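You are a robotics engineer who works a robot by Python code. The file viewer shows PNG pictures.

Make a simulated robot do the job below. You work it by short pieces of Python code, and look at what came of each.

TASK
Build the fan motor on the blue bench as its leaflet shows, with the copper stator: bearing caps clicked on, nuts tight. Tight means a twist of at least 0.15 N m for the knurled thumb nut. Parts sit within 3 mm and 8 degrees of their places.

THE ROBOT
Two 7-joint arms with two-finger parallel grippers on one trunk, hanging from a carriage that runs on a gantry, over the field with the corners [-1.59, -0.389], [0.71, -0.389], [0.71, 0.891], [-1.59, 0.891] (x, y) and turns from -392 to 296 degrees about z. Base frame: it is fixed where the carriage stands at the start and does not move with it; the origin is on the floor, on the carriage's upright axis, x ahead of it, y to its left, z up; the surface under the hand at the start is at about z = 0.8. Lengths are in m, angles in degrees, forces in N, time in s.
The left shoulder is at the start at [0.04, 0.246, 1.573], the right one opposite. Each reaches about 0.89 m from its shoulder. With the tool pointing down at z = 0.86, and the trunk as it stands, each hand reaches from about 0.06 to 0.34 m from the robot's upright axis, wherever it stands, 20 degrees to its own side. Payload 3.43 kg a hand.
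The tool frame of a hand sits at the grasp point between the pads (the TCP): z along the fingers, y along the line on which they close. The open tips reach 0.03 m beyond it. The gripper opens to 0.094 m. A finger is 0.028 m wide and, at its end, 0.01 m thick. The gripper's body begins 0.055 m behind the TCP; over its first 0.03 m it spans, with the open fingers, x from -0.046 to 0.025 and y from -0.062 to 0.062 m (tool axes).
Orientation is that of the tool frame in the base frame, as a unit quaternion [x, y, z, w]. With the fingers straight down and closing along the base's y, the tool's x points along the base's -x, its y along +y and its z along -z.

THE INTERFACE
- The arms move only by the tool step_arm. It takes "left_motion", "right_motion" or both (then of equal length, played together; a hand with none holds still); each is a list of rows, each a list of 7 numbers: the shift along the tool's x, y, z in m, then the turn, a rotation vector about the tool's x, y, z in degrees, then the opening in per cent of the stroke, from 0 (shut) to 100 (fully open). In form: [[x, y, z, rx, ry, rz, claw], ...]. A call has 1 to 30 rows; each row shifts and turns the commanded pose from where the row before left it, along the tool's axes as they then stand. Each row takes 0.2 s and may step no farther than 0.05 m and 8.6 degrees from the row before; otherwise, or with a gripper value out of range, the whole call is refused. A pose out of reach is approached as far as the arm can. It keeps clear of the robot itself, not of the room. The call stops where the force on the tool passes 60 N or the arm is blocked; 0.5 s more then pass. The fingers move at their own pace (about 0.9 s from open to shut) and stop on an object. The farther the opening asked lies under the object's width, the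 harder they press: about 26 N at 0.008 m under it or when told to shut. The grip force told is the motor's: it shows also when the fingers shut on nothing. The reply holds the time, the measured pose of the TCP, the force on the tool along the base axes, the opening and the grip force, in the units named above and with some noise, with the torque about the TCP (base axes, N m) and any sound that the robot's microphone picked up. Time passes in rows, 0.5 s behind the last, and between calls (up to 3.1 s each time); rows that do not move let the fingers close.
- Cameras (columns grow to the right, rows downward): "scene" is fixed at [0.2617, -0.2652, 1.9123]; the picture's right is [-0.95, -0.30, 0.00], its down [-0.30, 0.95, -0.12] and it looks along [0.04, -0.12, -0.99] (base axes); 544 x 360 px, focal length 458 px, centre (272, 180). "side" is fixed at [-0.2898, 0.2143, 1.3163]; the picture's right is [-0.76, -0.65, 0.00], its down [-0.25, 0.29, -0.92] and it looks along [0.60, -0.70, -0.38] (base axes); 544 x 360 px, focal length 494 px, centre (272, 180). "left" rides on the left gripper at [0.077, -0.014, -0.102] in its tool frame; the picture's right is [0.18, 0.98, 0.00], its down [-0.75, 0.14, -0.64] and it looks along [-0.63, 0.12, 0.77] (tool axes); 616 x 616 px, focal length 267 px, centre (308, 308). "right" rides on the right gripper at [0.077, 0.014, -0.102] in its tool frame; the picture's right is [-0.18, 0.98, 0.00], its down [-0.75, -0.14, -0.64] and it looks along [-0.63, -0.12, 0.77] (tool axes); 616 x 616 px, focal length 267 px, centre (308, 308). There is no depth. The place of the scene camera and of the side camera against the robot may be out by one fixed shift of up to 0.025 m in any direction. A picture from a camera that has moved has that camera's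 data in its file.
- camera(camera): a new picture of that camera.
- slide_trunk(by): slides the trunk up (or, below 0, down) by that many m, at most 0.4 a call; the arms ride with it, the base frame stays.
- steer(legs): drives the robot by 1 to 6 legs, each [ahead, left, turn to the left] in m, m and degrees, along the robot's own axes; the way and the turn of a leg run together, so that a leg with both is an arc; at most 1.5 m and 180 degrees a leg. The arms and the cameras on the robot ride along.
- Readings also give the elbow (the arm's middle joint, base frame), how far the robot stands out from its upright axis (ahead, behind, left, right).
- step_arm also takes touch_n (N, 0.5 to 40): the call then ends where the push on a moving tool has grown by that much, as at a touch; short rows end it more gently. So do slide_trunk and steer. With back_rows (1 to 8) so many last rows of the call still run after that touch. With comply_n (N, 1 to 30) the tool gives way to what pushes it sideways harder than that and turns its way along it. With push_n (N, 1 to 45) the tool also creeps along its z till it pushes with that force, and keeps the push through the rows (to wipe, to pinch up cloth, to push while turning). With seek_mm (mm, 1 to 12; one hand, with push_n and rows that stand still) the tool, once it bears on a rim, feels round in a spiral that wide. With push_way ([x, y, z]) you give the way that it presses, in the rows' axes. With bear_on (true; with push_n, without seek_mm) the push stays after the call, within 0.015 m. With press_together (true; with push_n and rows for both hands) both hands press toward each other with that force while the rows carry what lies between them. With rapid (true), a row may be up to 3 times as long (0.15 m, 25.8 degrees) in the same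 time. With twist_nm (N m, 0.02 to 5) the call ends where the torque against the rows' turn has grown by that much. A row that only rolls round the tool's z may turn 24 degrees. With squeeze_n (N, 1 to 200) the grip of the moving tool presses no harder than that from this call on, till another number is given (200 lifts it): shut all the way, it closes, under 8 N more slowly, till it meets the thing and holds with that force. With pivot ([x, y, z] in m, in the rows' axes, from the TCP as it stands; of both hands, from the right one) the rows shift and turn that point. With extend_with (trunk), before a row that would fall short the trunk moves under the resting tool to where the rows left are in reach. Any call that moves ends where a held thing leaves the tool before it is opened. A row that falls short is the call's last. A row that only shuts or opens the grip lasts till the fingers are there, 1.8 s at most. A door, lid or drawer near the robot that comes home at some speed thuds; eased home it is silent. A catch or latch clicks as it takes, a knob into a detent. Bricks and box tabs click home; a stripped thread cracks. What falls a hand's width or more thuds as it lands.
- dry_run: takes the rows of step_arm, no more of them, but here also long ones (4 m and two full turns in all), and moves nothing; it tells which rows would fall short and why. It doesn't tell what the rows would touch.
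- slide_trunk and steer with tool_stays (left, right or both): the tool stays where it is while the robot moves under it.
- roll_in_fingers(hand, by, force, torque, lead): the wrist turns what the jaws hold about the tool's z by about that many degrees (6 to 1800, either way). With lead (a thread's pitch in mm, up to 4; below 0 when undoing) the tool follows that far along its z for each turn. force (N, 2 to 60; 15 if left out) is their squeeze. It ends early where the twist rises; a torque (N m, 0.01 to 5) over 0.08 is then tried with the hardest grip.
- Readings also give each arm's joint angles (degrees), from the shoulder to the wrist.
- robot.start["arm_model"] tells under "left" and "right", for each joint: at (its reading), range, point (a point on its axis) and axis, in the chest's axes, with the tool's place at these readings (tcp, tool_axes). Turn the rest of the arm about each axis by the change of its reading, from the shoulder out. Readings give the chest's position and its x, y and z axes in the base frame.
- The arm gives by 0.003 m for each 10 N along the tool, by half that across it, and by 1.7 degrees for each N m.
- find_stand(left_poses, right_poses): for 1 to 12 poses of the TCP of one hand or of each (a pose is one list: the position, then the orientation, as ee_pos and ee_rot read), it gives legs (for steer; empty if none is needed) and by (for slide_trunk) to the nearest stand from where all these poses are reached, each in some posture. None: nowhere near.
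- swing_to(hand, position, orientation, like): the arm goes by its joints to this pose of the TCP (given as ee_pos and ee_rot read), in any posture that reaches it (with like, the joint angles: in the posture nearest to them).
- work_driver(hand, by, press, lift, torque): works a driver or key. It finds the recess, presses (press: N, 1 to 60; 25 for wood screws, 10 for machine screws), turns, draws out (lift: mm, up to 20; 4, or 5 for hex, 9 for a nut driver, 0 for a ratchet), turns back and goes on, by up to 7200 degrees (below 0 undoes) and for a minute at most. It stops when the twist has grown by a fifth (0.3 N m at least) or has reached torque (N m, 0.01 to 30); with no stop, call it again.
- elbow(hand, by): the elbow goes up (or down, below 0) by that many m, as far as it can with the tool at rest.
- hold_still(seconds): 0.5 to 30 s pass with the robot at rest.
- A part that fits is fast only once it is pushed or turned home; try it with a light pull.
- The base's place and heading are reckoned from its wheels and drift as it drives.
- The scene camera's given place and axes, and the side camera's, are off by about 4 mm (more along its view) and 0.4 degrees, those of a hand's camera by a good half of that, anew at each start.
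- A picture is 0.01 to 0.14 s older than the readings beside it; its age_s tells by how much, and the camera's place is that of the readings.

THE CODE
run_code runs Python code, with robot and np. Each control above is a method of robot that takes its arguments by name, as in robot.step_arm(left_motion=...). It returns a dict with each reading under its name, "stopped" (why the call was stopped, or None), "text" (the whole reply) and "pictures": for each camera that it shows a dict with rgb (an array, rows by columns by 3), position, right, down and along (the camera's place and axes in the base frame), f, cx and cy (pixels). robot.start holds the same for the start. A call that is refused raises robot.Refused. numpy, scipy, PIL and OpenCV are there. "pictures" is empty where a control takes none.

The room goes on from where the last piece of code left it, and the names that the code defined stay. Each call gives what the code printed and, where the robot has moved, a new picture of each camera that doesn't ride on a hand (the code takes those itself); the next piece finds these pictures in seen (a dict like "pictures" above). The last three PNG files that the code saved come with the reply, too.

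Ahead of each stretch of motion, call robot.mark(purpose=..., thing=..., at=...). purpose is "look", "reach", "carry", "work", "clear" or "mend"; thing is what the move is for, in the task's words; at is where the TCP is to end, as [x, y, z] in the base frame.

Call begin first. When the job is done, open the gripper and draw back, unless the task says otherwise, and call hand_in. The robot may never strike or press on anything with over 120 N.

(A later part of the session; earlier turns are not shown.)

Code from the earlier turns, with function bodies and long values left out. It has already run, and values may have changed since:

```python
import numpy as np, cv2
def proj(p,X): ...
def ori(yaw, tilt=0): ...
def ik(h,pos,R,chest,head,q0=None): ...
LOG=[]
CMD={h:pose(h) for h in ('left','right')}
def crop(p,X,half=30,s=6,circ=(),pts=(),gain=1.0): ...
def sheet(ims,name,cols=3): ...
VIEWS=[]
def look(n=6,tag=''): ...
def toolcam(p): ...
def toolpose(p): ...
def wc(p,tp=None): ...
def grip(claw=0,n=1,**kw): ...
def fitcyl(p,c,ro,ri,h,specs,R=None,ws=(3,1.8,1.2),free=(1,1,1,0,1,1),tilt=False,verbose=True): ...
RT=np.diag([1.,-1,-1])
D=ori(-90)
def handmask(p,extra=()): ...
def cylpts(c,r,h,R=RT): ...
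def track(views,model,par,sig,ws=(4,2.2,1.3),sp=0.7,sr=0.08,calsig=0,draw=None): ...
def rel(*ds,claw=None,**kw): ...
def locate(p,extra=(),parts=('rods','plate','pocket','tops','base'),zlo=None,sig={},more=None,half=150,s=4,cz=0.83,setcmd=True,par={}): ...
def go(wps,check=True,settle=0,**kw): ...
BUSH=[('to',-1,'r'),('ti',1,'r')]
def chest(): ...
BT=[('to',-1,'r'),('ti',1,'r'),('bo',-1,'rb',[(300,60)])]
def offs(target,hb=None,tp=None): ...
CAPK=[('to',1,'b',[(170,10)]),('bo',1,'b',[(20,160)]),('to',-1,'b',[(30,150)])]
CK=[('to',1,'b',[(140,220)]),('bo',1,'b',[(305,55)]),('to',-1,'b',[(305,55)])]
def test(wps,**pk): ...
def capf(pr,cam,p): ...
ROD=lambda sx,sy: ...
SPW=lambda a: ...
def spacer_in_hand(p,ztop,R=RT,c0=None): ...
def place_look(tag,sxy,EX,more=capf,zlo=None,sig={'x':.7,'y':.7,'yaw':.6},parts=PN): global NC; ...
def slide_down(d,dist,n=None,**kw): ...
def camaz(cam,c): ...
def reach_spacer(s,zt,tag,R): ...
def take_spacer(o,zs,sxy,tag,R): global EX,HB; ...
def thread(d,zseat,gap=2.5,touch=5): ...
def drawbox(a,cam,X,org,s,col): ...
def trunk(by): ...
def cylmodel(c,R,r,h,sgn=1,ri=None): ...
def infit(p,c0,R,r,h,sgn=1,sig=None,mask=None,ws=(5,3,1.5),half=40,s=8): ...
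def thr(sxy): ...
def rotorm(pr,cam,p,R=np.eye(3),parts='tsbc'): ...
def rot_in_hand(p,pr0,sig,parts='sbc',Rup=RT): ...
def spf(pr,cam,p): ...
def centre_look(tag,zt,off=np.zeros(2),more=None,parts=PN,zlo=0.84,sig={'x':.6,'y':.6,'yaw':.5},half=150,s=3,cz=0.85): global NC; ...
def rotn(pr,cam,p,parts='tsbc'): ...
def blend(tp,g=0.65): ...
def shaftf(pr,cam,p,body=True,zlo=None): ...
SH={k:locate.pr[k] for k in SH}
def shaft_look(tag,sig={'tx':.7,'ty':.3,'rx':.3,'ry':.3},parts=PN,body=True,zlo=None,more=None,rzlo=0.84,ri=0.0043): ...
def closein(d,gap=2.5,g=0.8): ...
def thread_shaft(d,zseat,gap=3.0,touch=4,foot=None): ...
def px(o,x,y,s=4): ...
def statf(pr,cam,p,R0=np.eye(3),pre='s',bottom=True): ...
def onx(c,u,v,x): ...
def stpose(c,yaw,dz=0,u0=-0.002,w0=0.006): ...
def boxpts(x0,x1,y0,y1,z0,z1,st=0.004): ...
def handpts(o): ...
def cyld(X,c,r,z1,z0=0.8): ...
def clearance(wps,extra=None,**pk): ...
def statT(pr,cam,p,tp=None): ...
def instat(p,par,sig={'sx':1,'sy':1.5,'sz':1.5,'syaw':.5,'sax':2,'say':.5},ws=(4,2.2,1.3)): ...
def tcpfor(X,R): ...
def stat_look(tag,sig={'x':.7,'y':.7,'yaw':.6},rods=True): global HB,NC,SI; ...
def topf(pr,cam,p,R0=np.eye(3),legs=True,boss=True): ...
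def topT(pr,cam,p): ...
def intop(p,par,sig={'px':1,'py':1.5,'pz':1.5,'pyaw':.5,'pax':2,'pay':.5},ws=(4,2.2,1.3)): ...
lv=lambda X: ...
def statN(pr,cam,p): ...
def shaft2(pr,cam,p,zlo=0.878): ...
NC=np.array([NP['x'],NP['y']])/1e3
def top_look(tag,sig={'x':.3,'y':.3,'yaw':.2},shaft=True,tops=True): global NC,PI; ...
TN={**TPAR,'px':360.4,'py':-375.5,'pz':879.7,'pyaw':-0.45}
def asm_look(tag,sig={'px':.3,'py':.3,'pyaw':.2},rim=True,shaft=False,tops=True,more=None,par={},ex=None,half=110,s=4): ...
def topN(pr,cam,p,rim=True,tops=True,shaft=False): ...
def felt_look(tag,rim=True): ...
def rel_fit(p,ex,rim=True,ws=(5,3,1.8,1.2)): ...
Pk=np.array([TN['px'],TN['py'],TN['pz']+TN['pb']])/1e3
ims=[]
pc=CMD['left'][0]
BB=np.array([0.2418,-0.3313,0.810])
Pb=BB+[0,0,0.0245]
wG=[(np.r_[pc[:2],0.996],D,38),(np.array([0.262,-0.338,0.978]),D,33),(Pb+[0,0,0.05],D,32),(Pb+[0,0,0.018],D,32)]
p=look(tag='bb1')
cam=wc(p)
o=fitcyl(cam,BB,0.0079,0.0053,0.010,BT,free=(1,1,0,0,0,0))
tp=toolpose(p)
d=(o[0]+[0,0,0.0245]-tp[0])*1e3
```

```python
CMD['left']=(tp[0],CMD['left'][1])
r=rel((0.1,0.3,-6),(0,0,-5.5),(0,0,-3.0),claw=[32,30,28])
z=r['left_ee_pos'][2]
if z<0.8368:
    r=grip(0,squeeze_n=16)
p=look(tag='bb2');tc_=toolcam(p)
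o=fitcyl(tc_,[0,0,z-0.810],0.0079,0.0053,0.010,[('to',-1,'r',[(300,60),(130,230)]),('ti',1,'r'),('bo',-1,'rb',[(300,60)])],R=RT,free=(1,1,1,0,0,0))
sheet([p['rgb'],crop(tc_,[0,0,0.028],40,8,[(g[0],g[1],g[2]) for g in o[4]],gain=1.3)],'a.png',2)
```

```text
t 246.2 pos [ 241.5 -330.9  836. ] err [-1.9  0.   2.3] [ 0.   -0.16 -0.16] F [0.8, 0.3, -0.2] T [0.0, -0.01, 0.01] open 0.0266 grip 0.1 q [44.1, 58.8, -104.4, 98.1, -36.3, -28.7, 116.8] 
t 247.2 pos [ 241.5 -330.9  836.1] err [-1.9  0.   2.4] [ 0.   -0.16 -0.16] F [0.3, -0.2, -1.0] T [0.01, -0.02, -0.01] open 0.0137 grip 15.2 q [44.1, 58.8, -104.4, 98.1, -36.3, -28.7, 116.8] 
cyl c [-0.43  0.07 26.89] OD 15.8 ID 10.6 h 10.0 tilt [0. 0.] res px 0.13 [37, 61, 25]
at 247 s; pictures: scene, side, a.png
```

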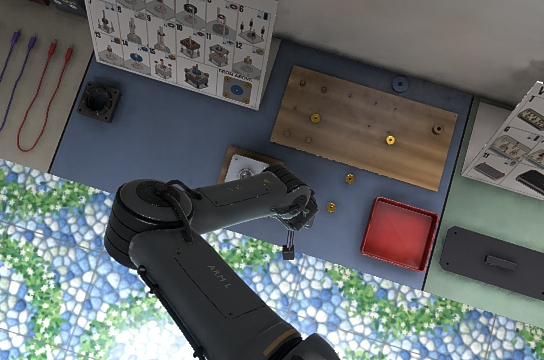

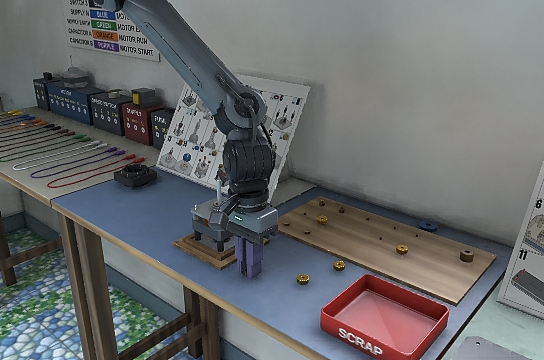

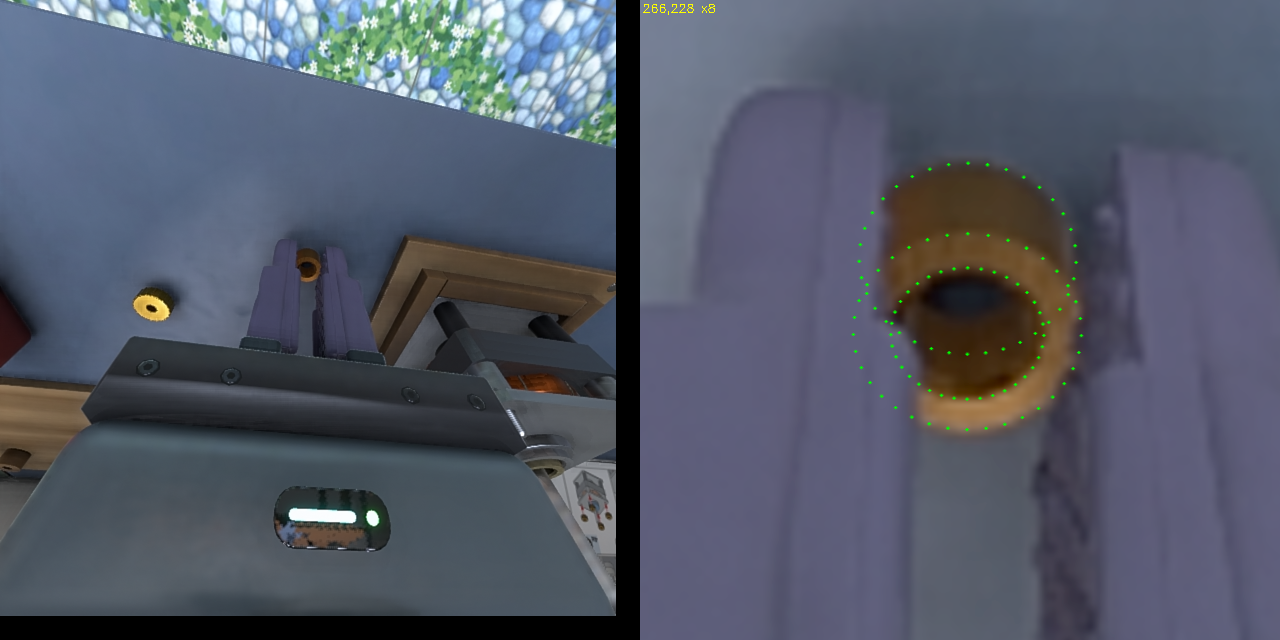

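```python
HB=np.array([0.0,0.00005,0.0362]);EX=[cylpts([0,0,0.0262],0.0083,0.010)]
robot.mark(purpose='carry',thing='bronze bush',at=[0.3605,-0.3757,0.921])
pc=CMD['left'][0]
wH=[(pc+[0,0,0.06],D,0),(np.array([0.275,-0.343,0.985]),D,0),(np.array([0.3610,-0.3762,0.994]),D,0),(np.array([0.3610,-0.3762,0.986]),D,0)]
clearance([(w[0],w[1],16) for w in wH],extra=EX[0],rad=0.025)
r=go(wH,rad=0.025)
def sh_look(tag,ri=0.0043,sig={'px':.15,'py':.15,'pyaw':.1,'tx':.5,'ty':.3,'rx':.3},rim=True):
    cam,tp=asm_look(tag,sig=sig,shaft=True,rim=rim)
    T_=np.array([SH['tx'],SH['ty'],SH['tz']])/1e3;d=offs(T_)
    sheet([locate.im,crop(cam,T_,44,10,[(T_-[0,0,0.0015],0.004),(tp[0]+tp[1]@HB,ri)],gain=1.3)],'a.png',2);return d
# where is the shaft's end, from the views in which it was seen
for q in VIEWS:
    if q['tag'] in ('f4','f6','f8'):
        c=wc(q,q['tp']);m=np.zeros((616,616),np.uint8)
        pr,cs=track([(q,m,q['tp'])],lambda pr,cam,p:shaftf(pr,cam,p,False,0.905),SH,{'tx':1,'ty':1,'rx':1,'tz':.3},ws=(3,2,1.3),sp=0.1,sr=0.01)
d=sh_look('bb3')
tc_=toolcam(VIEWS[-1]);o=fitcyl(tc_,[0,0,0.0262],0.0079,0.0053,0.010,[('to',-1,'r',[(300,60),(130,230)]),('ti',1,'r'),('bo',-1,'rb',[(300,60)])],R=RT,free=(1,1,1,0,0,0))
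```

```text
[[ 51  50  49  65  50  23  16  10]
 [ 20  37  50  51  61  64  67  69]
 [  4  30  67 104 136 151 155 150]]
t 249.3 pos [ 357.7 -375.5  988. ] err [-3.3  0.7  2. ] [ 0.   -0.16 -0.16] F [0.3, -0.6, -0.6] T [0.0, 0.0, -0.01] open 0.0137 grip 14.6 q [57.3, 80.9, -94.3, 108.5, -56.1, -15.9, 111.8] 
{'tx': (np.float64(360.99), np.float64(0.19)), 'ty': (np.float64(-375.39), np.float64(0.46)), 'rx': (np.float64(360.54), np.float64(0.45)), 'tz': (np.float64(940.64), np.float64(0.29))}
  f4 corr [ 0.   -0.01  0.   -0.   -0.    0.  ] sd [0.1 0.1 0.1] n 64
{'tx': (np.float64(361.29), np.float64(0.19)), 'ty': (np.float64(-375.43), np.float64(0.46)), 'rx': (np.float64(360.55), np.float64(0.44)), 'tz': (np.float64(940.66), np.float64(0.29))}
  f6 corr [ 0.   -0.01 -0.   -0.   -0.   -0.  ] sd [0.1 0.1 0.1] n 67
{'tx': (np.float64(361.25), np.float64(0.19)), 'ty': (np.float64(-376.47), np.float64(0.38)), 'rx': (np.float64(360.34), np.float64(0.42)), 'tz': (np.float64(940.73), np.float64(0.28))}
  f8 corr [ 0.    0.   -0.01 -0.   -0.    0.  ] sd [0.1 0.1 0.1] n 64
{'px': (np.float64(360.68), np.float64(0.11)), 'py': (np.float64(-375.86), np.float64(0.12)), 'pyaw': (np.float64(-0.39), np.float64(0.09)), 'tx': (np.float64(361.12), np.float64(0.22)), 'ty': (np.float64(-376.28), np.float64(0.3)), 'rx': (np.float64(360.69), np.float64(0.26))}
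  bb3 corr [-1.04  0.11  1.   -0.01 -0.   -0.  ] sd [0.18 0.19 0.31] n 265
TCP [ 357.34 -375.29  989.83] vs cmd [-3.66  0.91  3.83] [ 0.03 -0.19 -0.1 ]
to go [  3.61  -1.01 -12.97]
cyl c [-0.08  0.04 26.3 ] OD 15.8 ID 10.6 h 10.0 tilt [0. 0.] res px 0.31 [18, 47, 25]
at 249 s; pictures: scene, side, a.png
```

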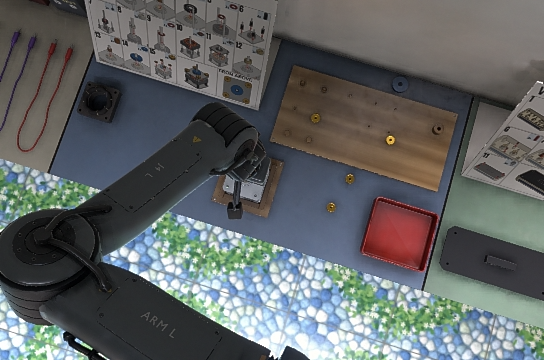

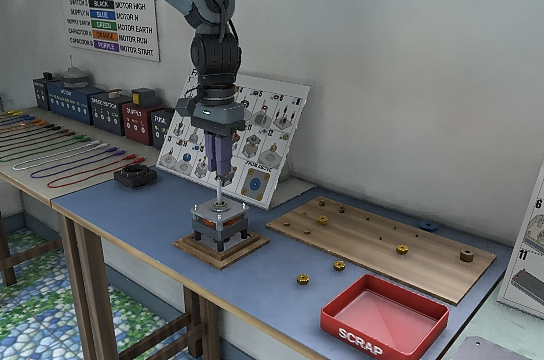

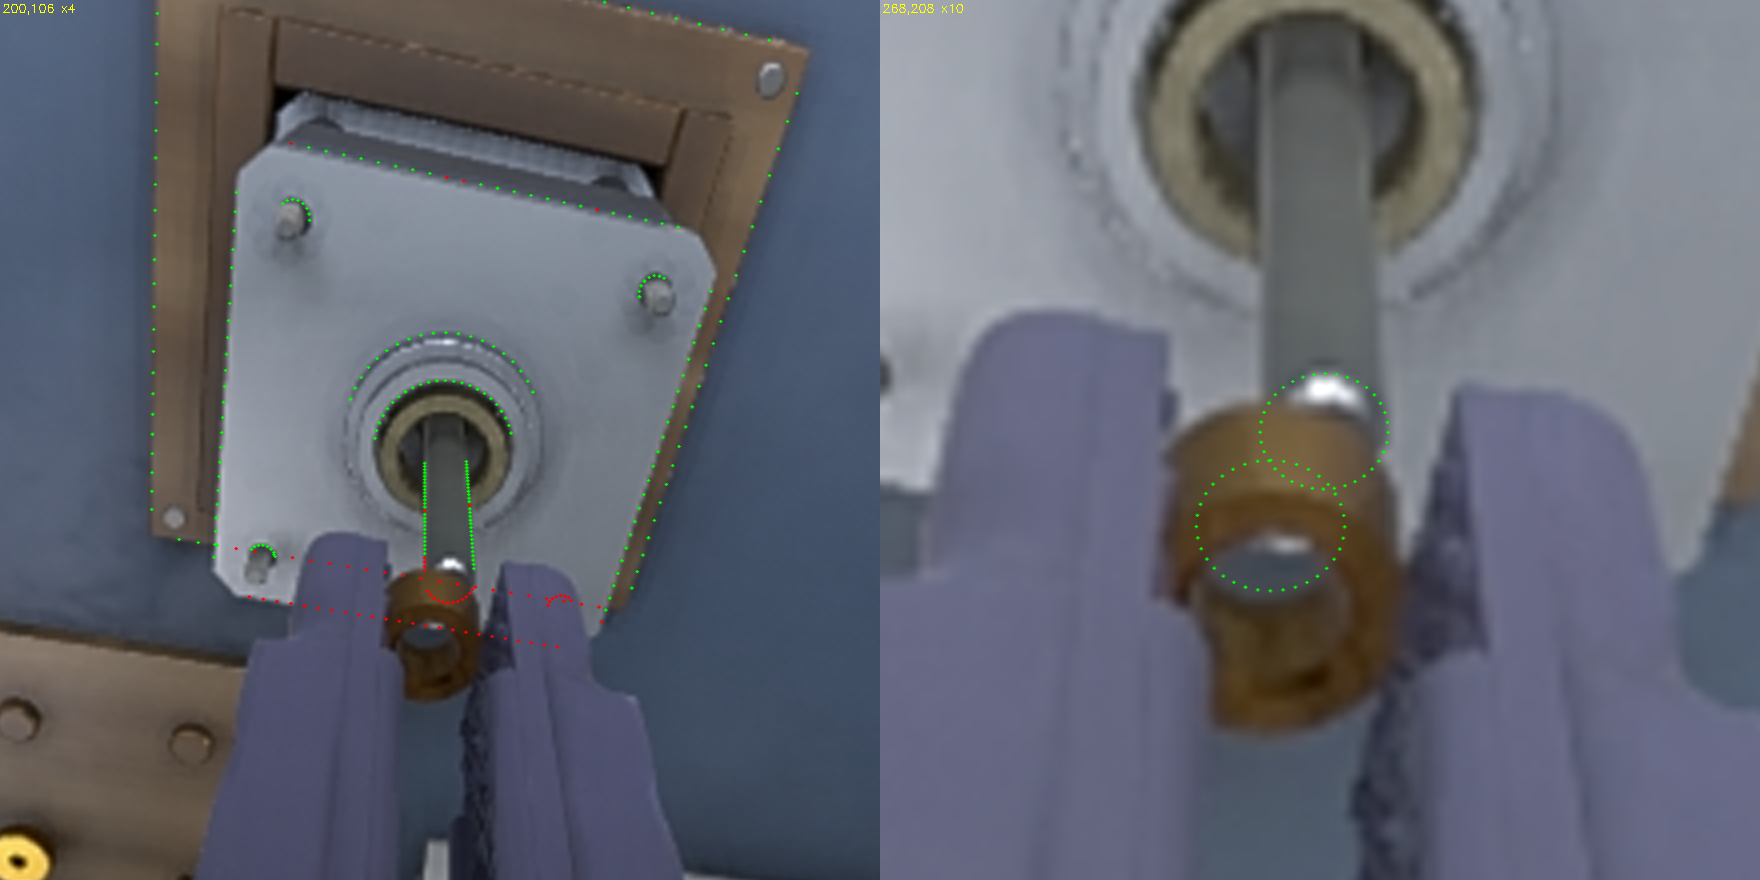

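```python
SH['ty']=-376.0
r=rel((1.2,-0.25,-4.5),(0.7,-0.15,-3.5))
d=sh_look('bb4',sig={'pyaw':.1,'tx':.4,'ty':.2,'rx':.2})
```

```text
t 250.0 pos [ 359.6 -378.   980.6] err [ 0.4 -2.3 -1.2] [ 0.   -0.16 -0.16] F [-0.5, -0.4, -0.1] T [0.0, -0.01, 0.0] open 0.0137 grip 15.1 q [56.7, 80.1, -94.6, 106.9, -55.1, -15.6, 110.9] 
{'pyaw': (np.float64(-0.4), np.float64(0.09)), 'tx': (np.float64(361.15), np.float64(0.19)), 'ty': (np.float64(-376.0), np.float64(0.2)), 'rx': (np.float64(360.68), np.float64(0.19))}
  bb4 corr [-0.21  0.1   0.9  -0.01 -0.02  0.  ] sd [0.13 0.16 0.3 ] n 255
TCP [ 360.01 -377.17  982.33] vs cmd [ 0.77 -1.49  0.5 ] [-0.05 -0.19 -0.11]
to go [ 0.97  1.2  -5.47]
at 250 s; pictures: scene, side, a.png
```

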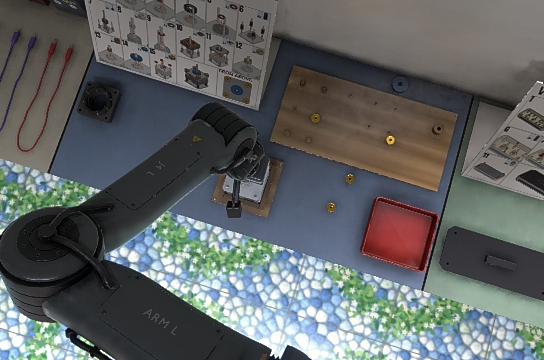

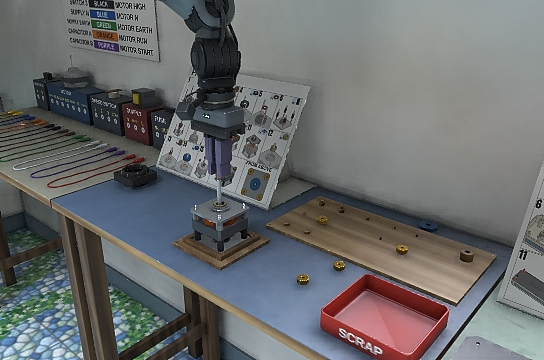

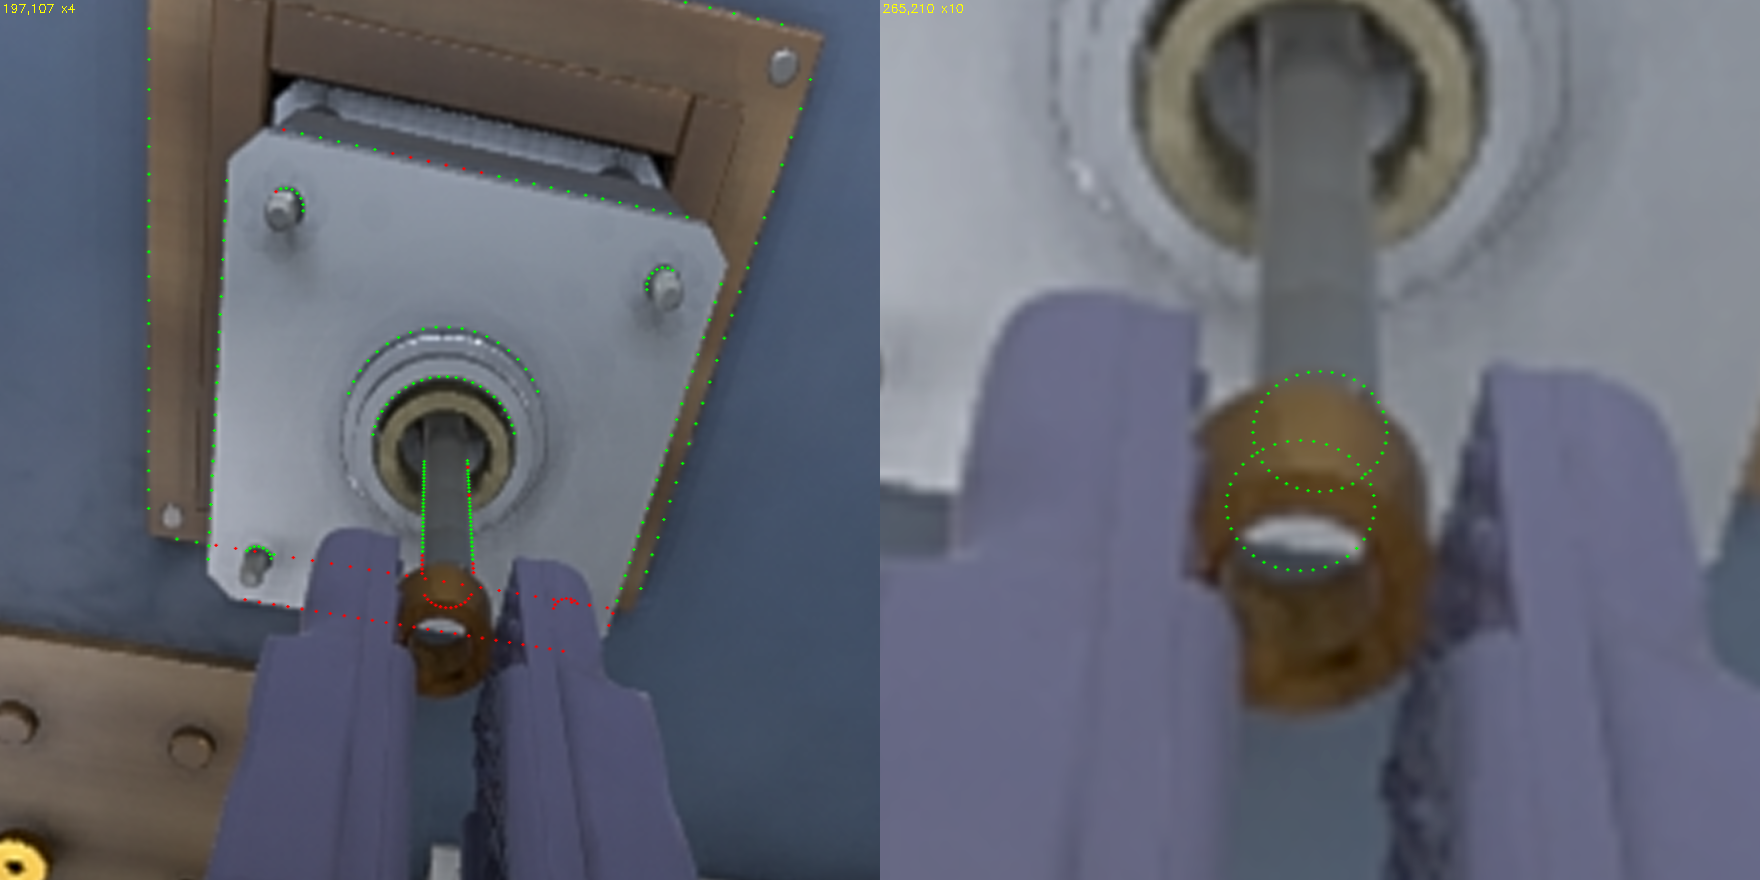

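```python
r=rel((0.8,0.7,-1.5),(0,0,-2),(0,0,-1.7),(0,0,-1.7),(0,0,-2),(0,0,-2.5),(0,0,-3),*([(-0.06,0.03,-4.7)]*8),touch_n=3.5)
def bush_look(tag):
    cam,tp=asm_look(tag,sig={'pyaw':.1},rim=True)
    Pk=np.array([TN['px'],TN['py'],TN['pz']+TN['pb']+2.3])/1e3;d=offs(Pk);cb=tp[0]+tp[1]@HB
    sheet([locate.im,crop(cam,cb,44,10,[(Pk,0.0088),(cb,0.0079)],gain=1.3)],'a.png',2)
    tc_=toolcam(VIEWS[-1]);fitcyl(tc_,[0,0,0.0262],0.0079,0.0053,0.010,[('to',-1,'r',[(300,60)]),('ti',1,'r',[(300,60)]),('bo',-1,'rb',[(300,60)])],R=RT,free=(1,1,1,0,0,0));return d
d=bush_look('bb5')
```

```text
t 253.5 pos [ 360.6 -375.4  928.3] err [ 0.3  0.8 -2. ] [-0.16 -0.16 -0.16] F [-0.9, 0.1, -0.2] T [0.0, -0.01, 0.01] open 0.0137 grip 15.3 q [51.5, 74.9, -96.4, 99.6, -47.6, -16.1, 107.8] 
{'pyaw': (np.float64(-0.38), np.float64(0.09))}
  bb5 corr [-0.72  0.12  0.97  0.01 -0.01 -0.02] sd [0.1  0.11 0.23] n 164
TCP [ 360.32 -375.61  929.57] vs cmd [-0.01  0.62 -0.76] [-0.09 -0.16 -0.1 ]
to go [ 0.21 -0.19 -2.82]
cyl c [ 1.72 -0.21 22.83] OD 15.8 ID 10.6 h 10.0 tilt [0. 0.] res px 0.29 [6, 22, 25]
at 253 s; pictures: scene, side, a.png
```

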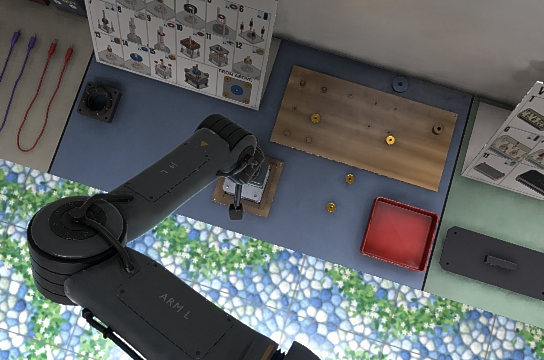

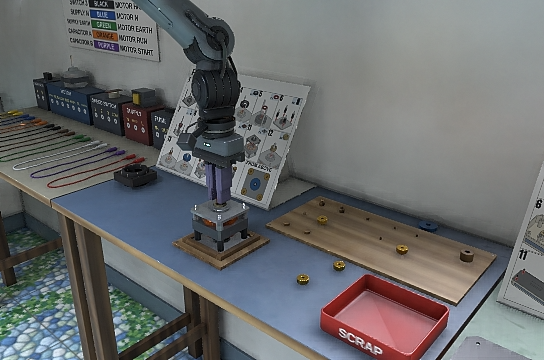

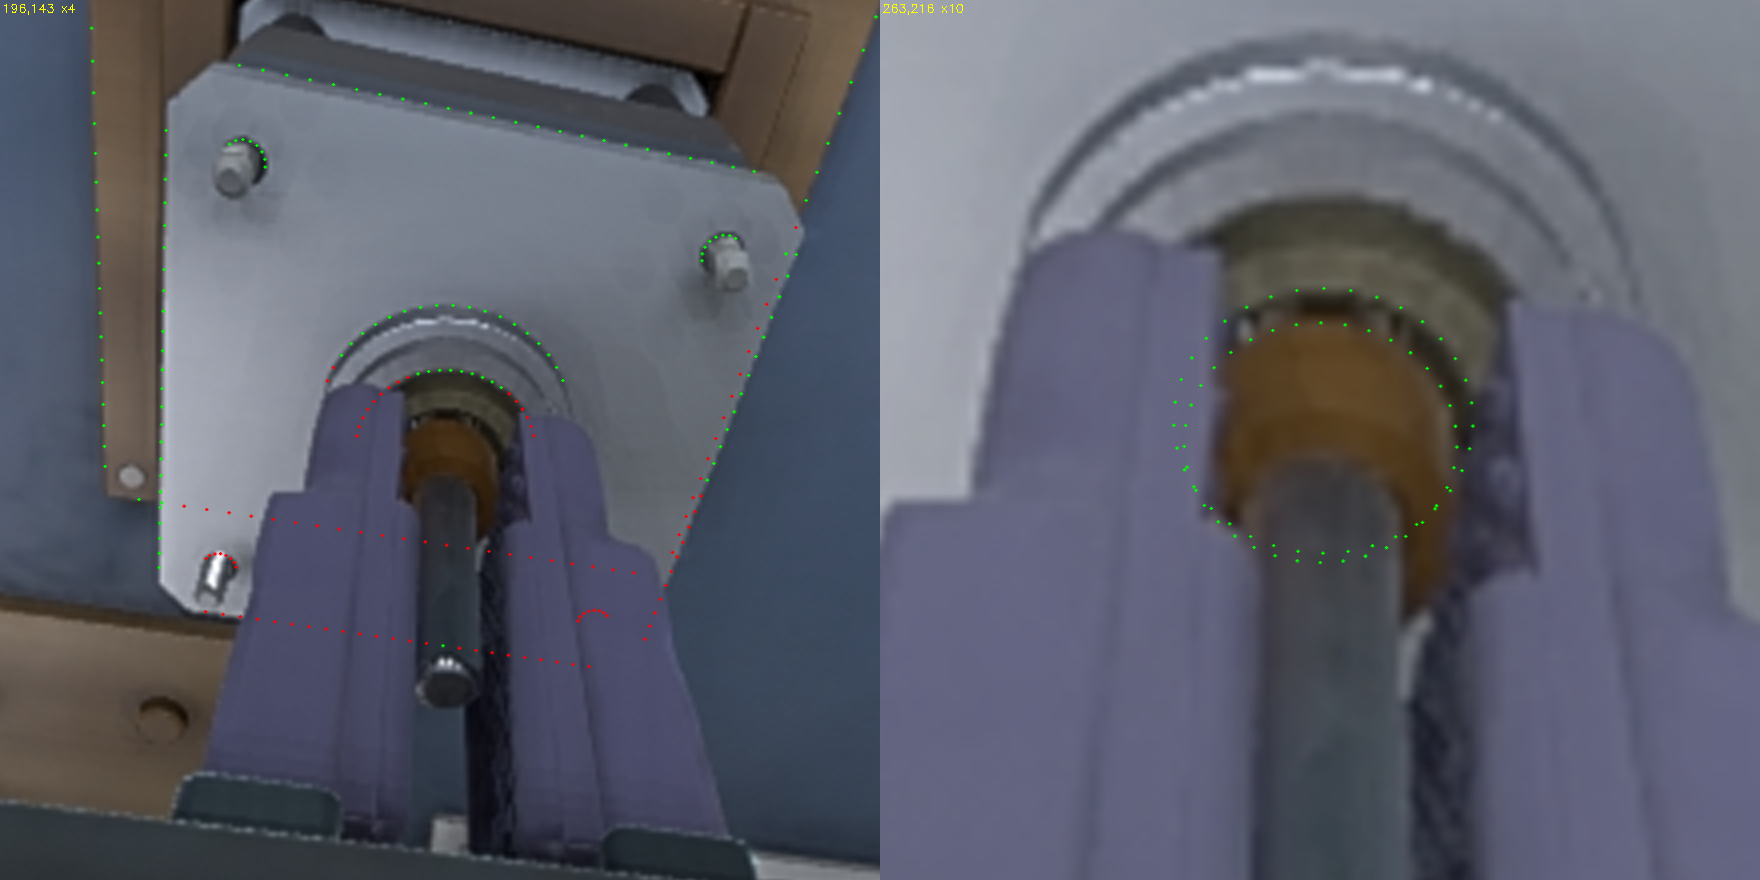

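```python
r=rel((0.2,0.0,-1.2),(0,0,-1.3),(0,0,-1.3),(0,0,-1.5),(0,0,-1.7),(0,0,-1.5),touch_n=3.5)
d=bush_look('bb6')
```

```text
t 255.1 pos [ 360.9 -375.4  921.7] err [0.4 0.2 0.6] [ 0.   -0.16 -0.16] F [0.2, 0.3, -0.1] T [0.0, 0.01, 0.03] open 0.0137 grip 14.5 q [50.8, 74.0, -96.6, 98.2, -46.7, -15.9, 107.3] 
{'pyaw': (np.float64(-0.35), np.float64(0.08))}
  bb6 corr [-0.59 -0.18  0.23 -0.01 -0.01 -0.02] sd [0.09 0.1  0.21] n 157
TCP [ 360.9  -376.55  922.01] vs cmd [ 0.38 -0.93  0.94] [ 0.03 -0.19 -0.09]
to go [-0.4   0.67  4.74]
cyl c [-11.52   2.13  45.62] OD 15.8 ID 10.6 h 10.0 tilt [0. 0.] res px 0.31 [10, 25, 25]
at 255 s; pictures: scene, side, a.png
```

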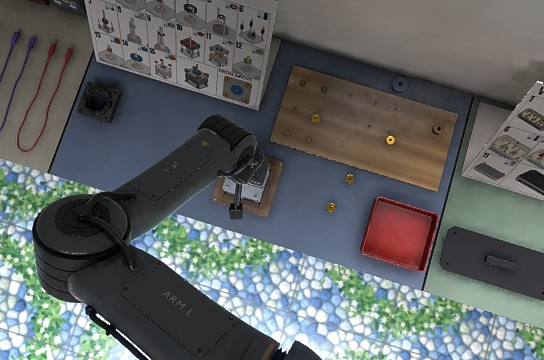

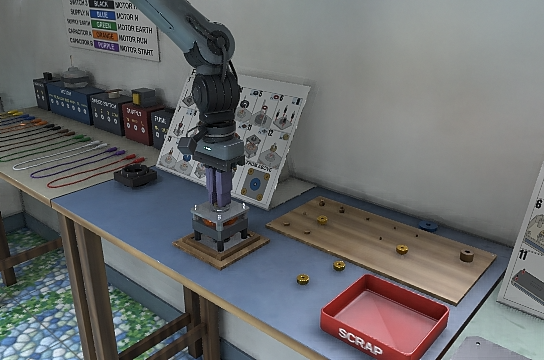

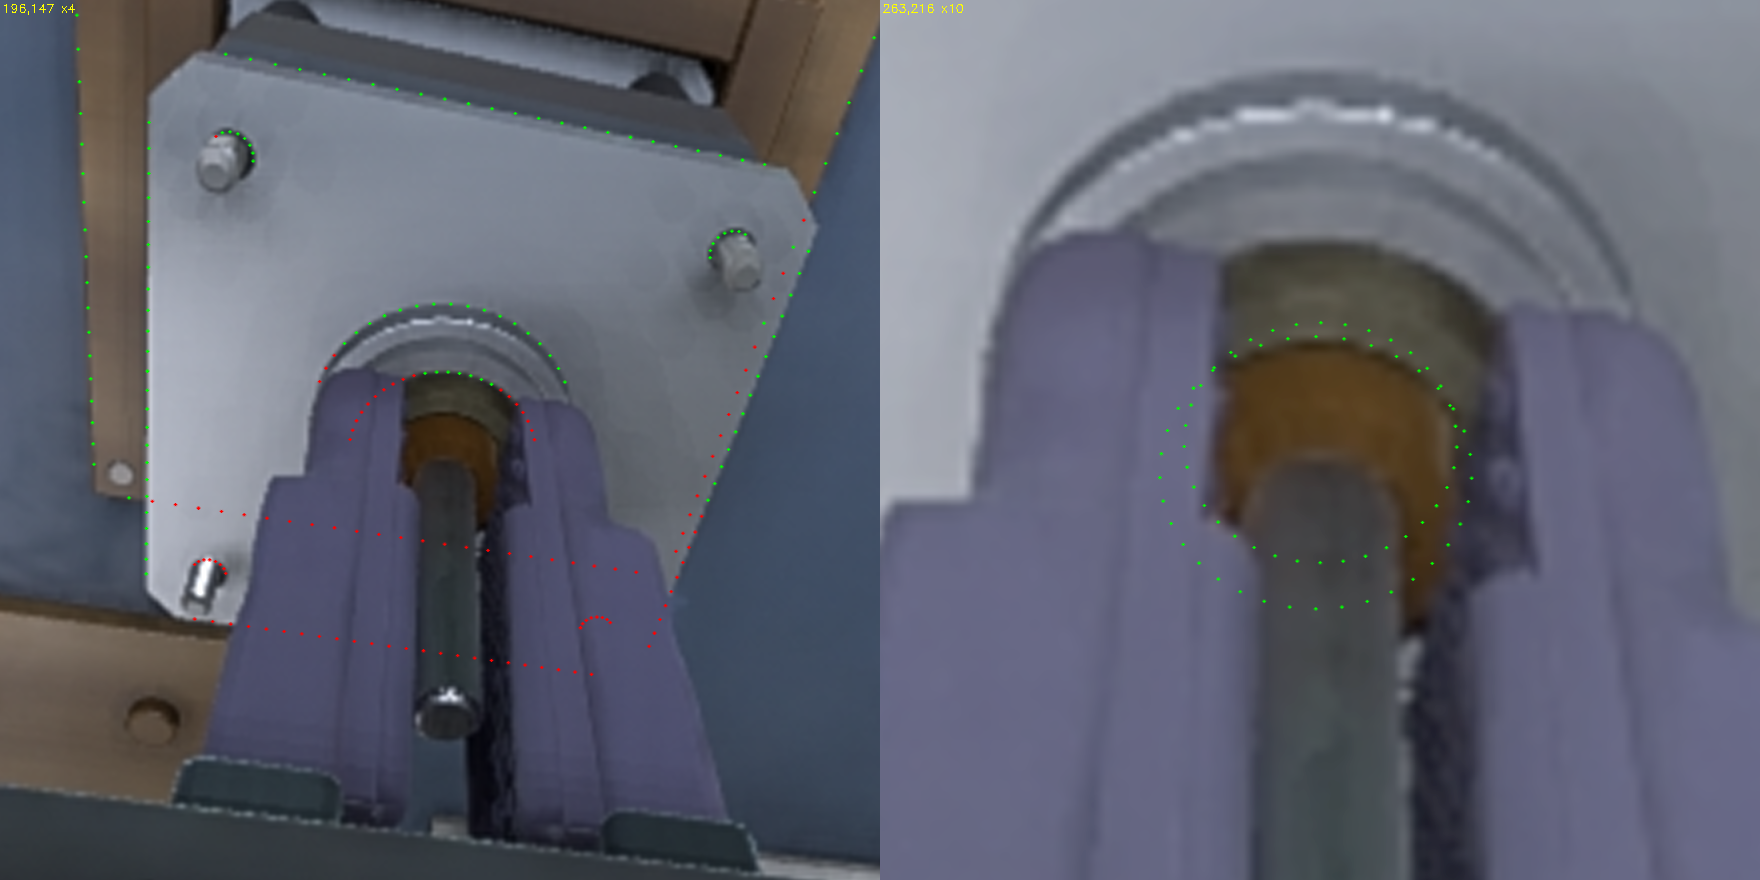

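```python
robot.mark(purpose='clear',thing='bronze bush',at=[0.3606,-0.376,0.99])
r=grip(38)
cam,tp=asm_look('bb7',sig={'pyaw':.1},rim=True)
Pk=np.array([TN['px'],TN['py'],TN['pz']+TN['pb']])/1e3
qa=[q for q in VIEWS if q['tag']=='b8'][0]
sheet([crop(cam,Pk,36,12,gain=1.4),crop(cam,Pk,36,12,[(Pk+[0,0,0.0023],0.0115),(Pk+[0,0,0.0023],0.0078)],gain=1.4),crop(wc(qa,qa.get('tp')),[*NC,0.8203],36,12,gain=1.4)],'a.png',2)
```

```text
t 255.8 pos [ 360.9 -375.4  921.7] err [-0.   1.1 -0.3] [ 0.   -0.16 -0.16] F [0.1, 0.6, -0.4] T [0.02, 0.04, -0.01] open 0.0358 grip 0.1 q [50.8, 74.0, -96.6, 98.2, -46.7, -15.9, 107.3] 
{'pyaw': (np.float64(-0.34), np.float64(0.09))}
  bb7 corr [-0.51 -0.15  0.16 -0.   -0.02 -0.01] sd [0.09 0.1  0.2 ] n 173
TCP [ 360.97 -376.52  921.88] vs cmd [ 0.07  0.03 -0.13] [ 0.04 -0.19 -0.08]
at 256 s; pictures: scene, side, a.png
```

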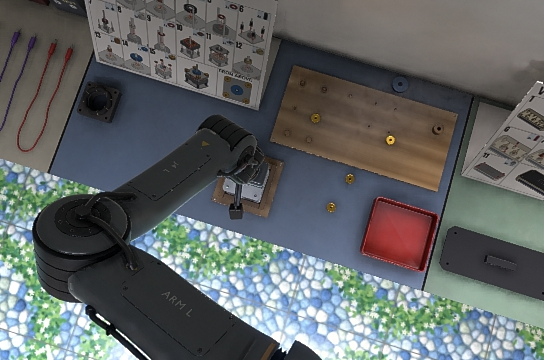

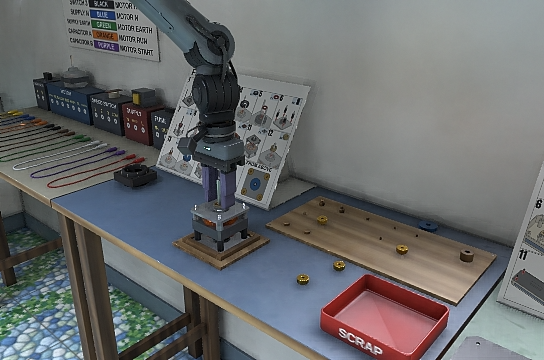

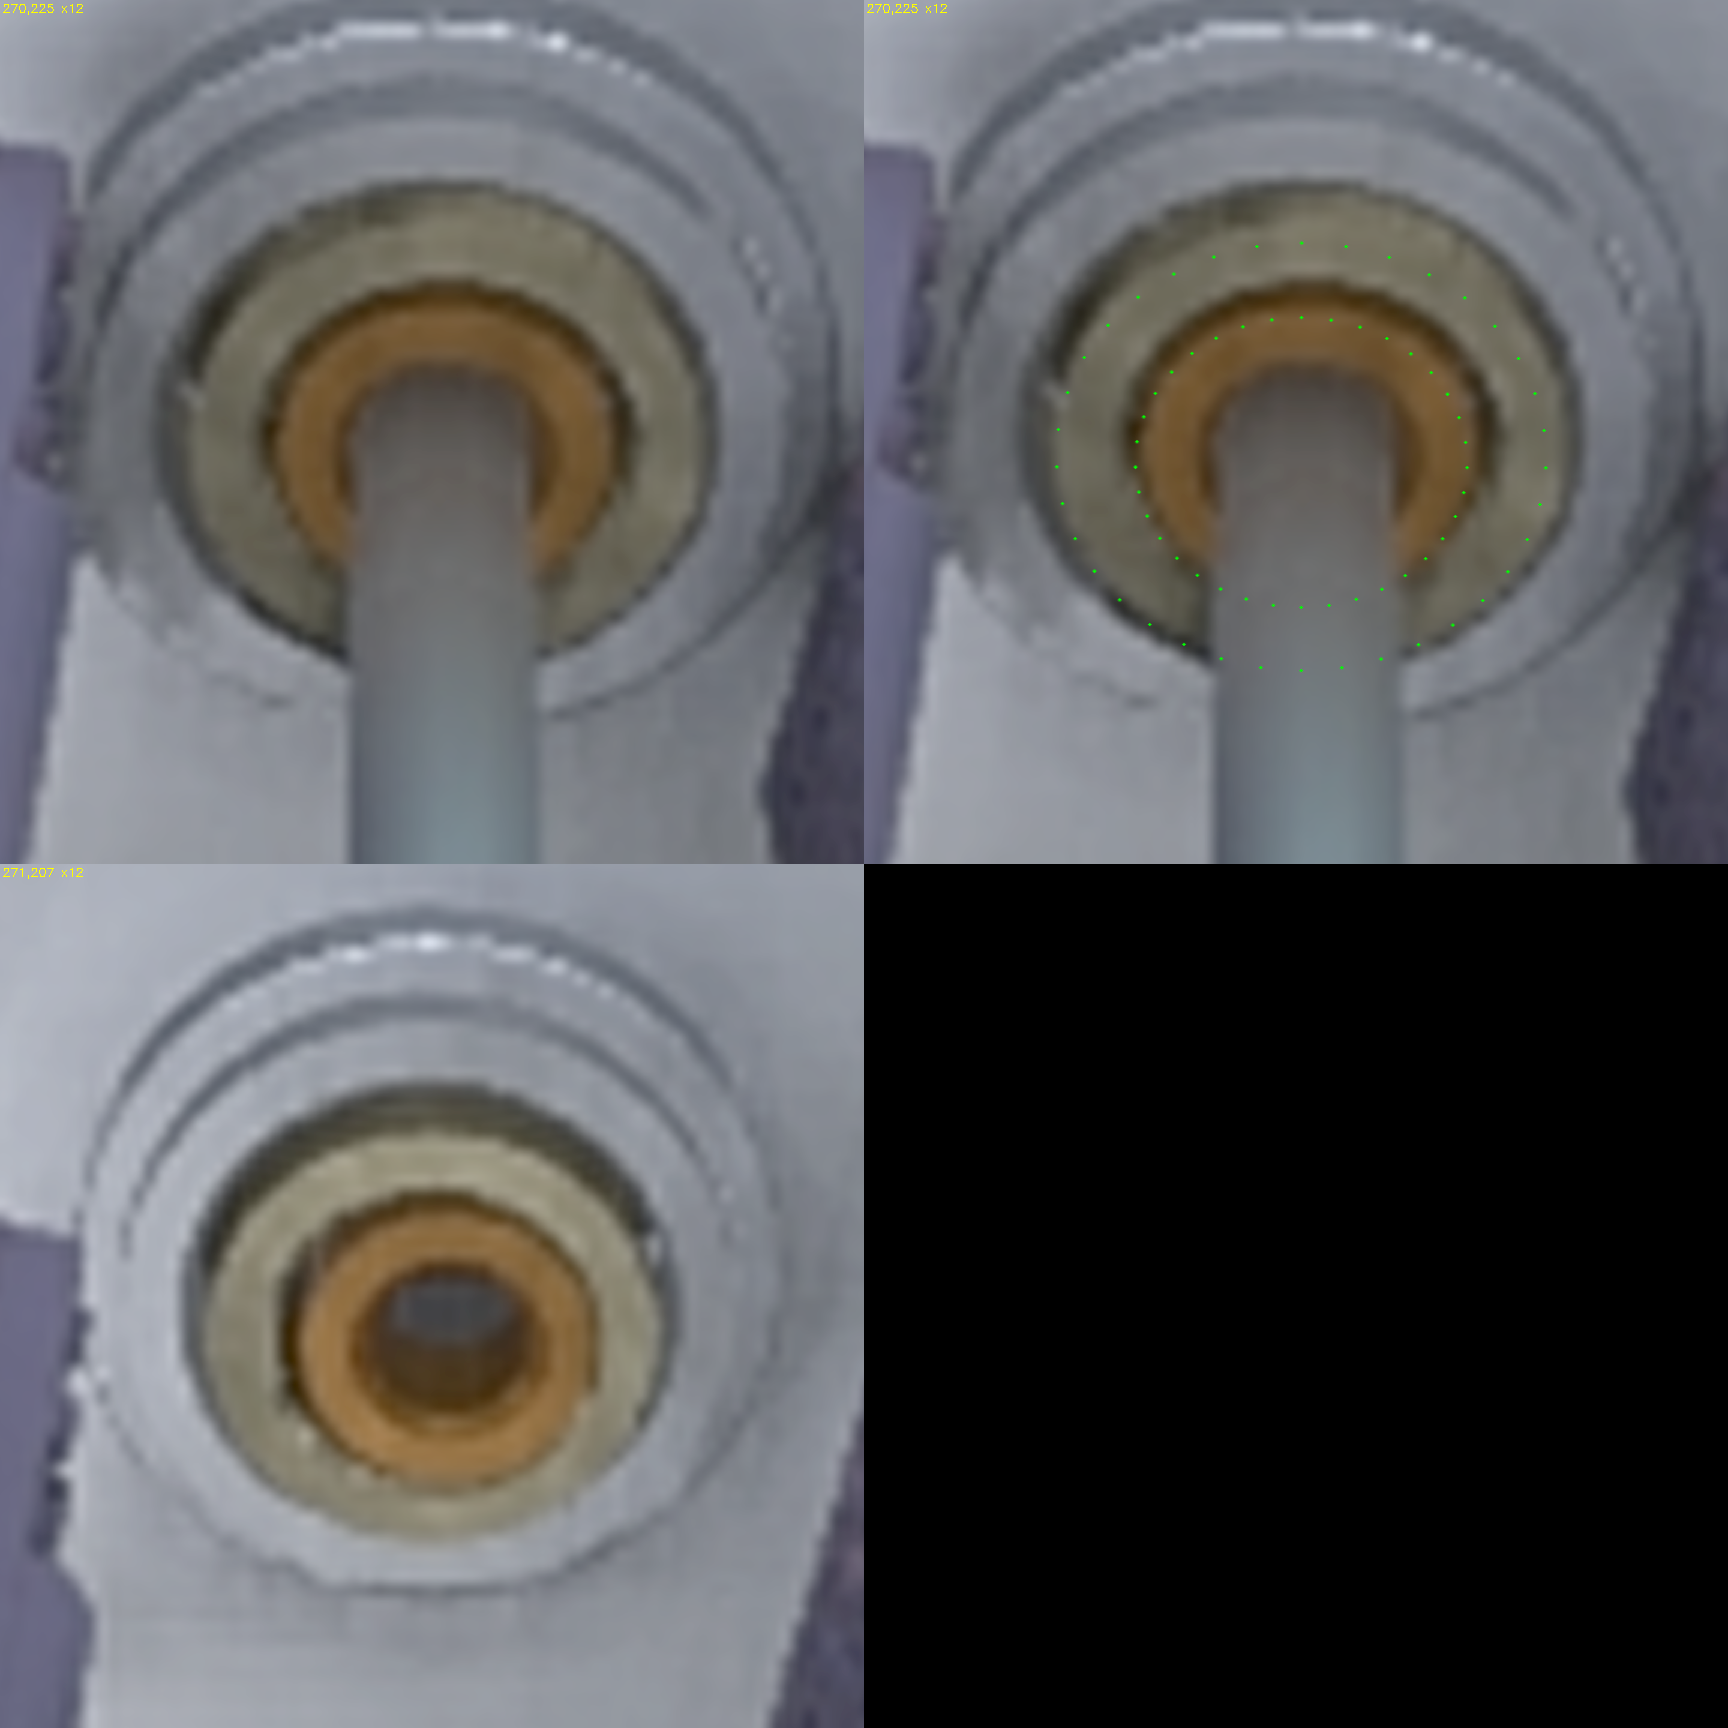

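```python
print(CAPK,CK)
CB=np.array([0.0745,-0.716,0.8077]);ims=[]
for i,q in enumerate(VIEWS):
    c=wc(q,q.get('tp'));uv=proj(c,CB);dist=np.linalg.norm(CB-c['position'])
    if (c['along']@(CB-c['position']))>0 and 20<uv[0]<596 and 20<uv[1]<596 and handmask(q,[cylpts([0,0,0.05],0.012,0.03)])[int(uv[1]),int(uv[0])]==0 and dist<0.4:
        print(i,q['tag'],round(dist,3));ims.append(crop(c,CB,50,4,[(CB,0.0195)],gain=1.3))
sheet(ims[:12],'a.png',4)
Rk=ori(-90,14);KK=np.array([0.002,0,0.03]);Pk_=np.r_[CB[:2],0.8036]-Rk@KK
ch,hd=chest()
for dz in (0,-0.03,-0.05,-0.07,-0.09):
    print(dz,[np.round(ik('left',Pk_+[0,0,h_],Rk,ch+[0,0,dz],hd,[40,50,-100,40,-20,20,100])[0]).tolist() for h_ in (0,)])
for t in LOG:
    if 'snap' in t: print(t)
```

```text
[('to', 1, 'b', [(170, 10)]), ('bo', 1, 'b', [(20, 160)]), ('to', -1, 'b', [(30, 150)])] [('to', 1, 'b', [(140, 220)]), ('bo', 1, 'b', [(305, 55)]), ('to', -1, 'b', [(305, 55)])]
24 k1 0.221
51 s3a 0.293
52 s3b 0.279
67 r0 0.341
68 r1 0.305
69 r2 0.243
70 r3 0.243
71 r4 0.326
83 x1 0.217
0 [[58.0, -6.0, -147.0, 12.0, -26.0, 22.0, 146.0]]
-0.03 [[60.0, -6.0, -147.0, 12.0, -29.0, 24.0, 145.0]]
-0.05 [[63.0, -2.0, -128.0, 17.0, -39.0, 13.0, 129.0]]
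-0.07 [[55.0, 7.0, -65.0, 26.0, -47.0, -30.0, 84.0]]
-0.09 [[55.0, 10.0, -64.0, 33.0, -51.0, -33.0, 89.0]]
time: 57.2
left_ee_pos: [0.3544, -0.3706, 0.8461]
left_ee_rot: [0.38, 0.915, -0.047, 0.124]
left_wrist_force: [0.1, 0.5, -1.3]
left_mean force: [-1.53, 1.51, 12.54]
left_ft_torque: [0.01, 0.0, -0.08]
left_opening: 0.0381
left_grasp_force: 25.7
left_joint angles: [-28.2, -1.4, 24.3, 101.8, -8.1, -60.9, 30.1]
left_elbow: [0.1728, -0.0291, 1.1505]
right_ee_pos: [-0.3807, -0.4344, 1.0693]
right_ee_rot: [0.688, 0.704, -0.12, 0.126]
right_wrist_force: [0.7, 0.3, -0.2]
right_mean force: [-0.02, -0.07, -0.13]
right_ft_torque: [0.03, 0.02, -0.01]
right_opening: 0.0937
right_grasp_force: 0.0
right_joint angles: [2.2, 76.0, -32.4, 139.2, -62.4, -46.0, 129.1]
right_elbow: [-0.6436, -0.2099, 1.3649]
left joints allow a turn about the tool's z of: [310.0, -30.0]
the left tool went since the first touch: [-0.001, 0.0002, -0.0068]
trunk travel left (down, up): [-0.617, 0.164]
robot x, y, heading: [-0.0781, -0.1272, -88.9]
stands out: [0.323, 0.171, 0.466, 0.648]
chest position: [-0.0753, -0.1283, 1.4614]
chest axes: [[0.0216, -0.9998, 0.0], [0.9998, 0.0216, 0.0002], [-0.0002, 0.0, 1.0]]
heard: snap
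stopped in row 5 (left hand): it sank and bears again, or is held from two sides; the commanded pose is now the measured one
at 256 s; pictures: a.png
```

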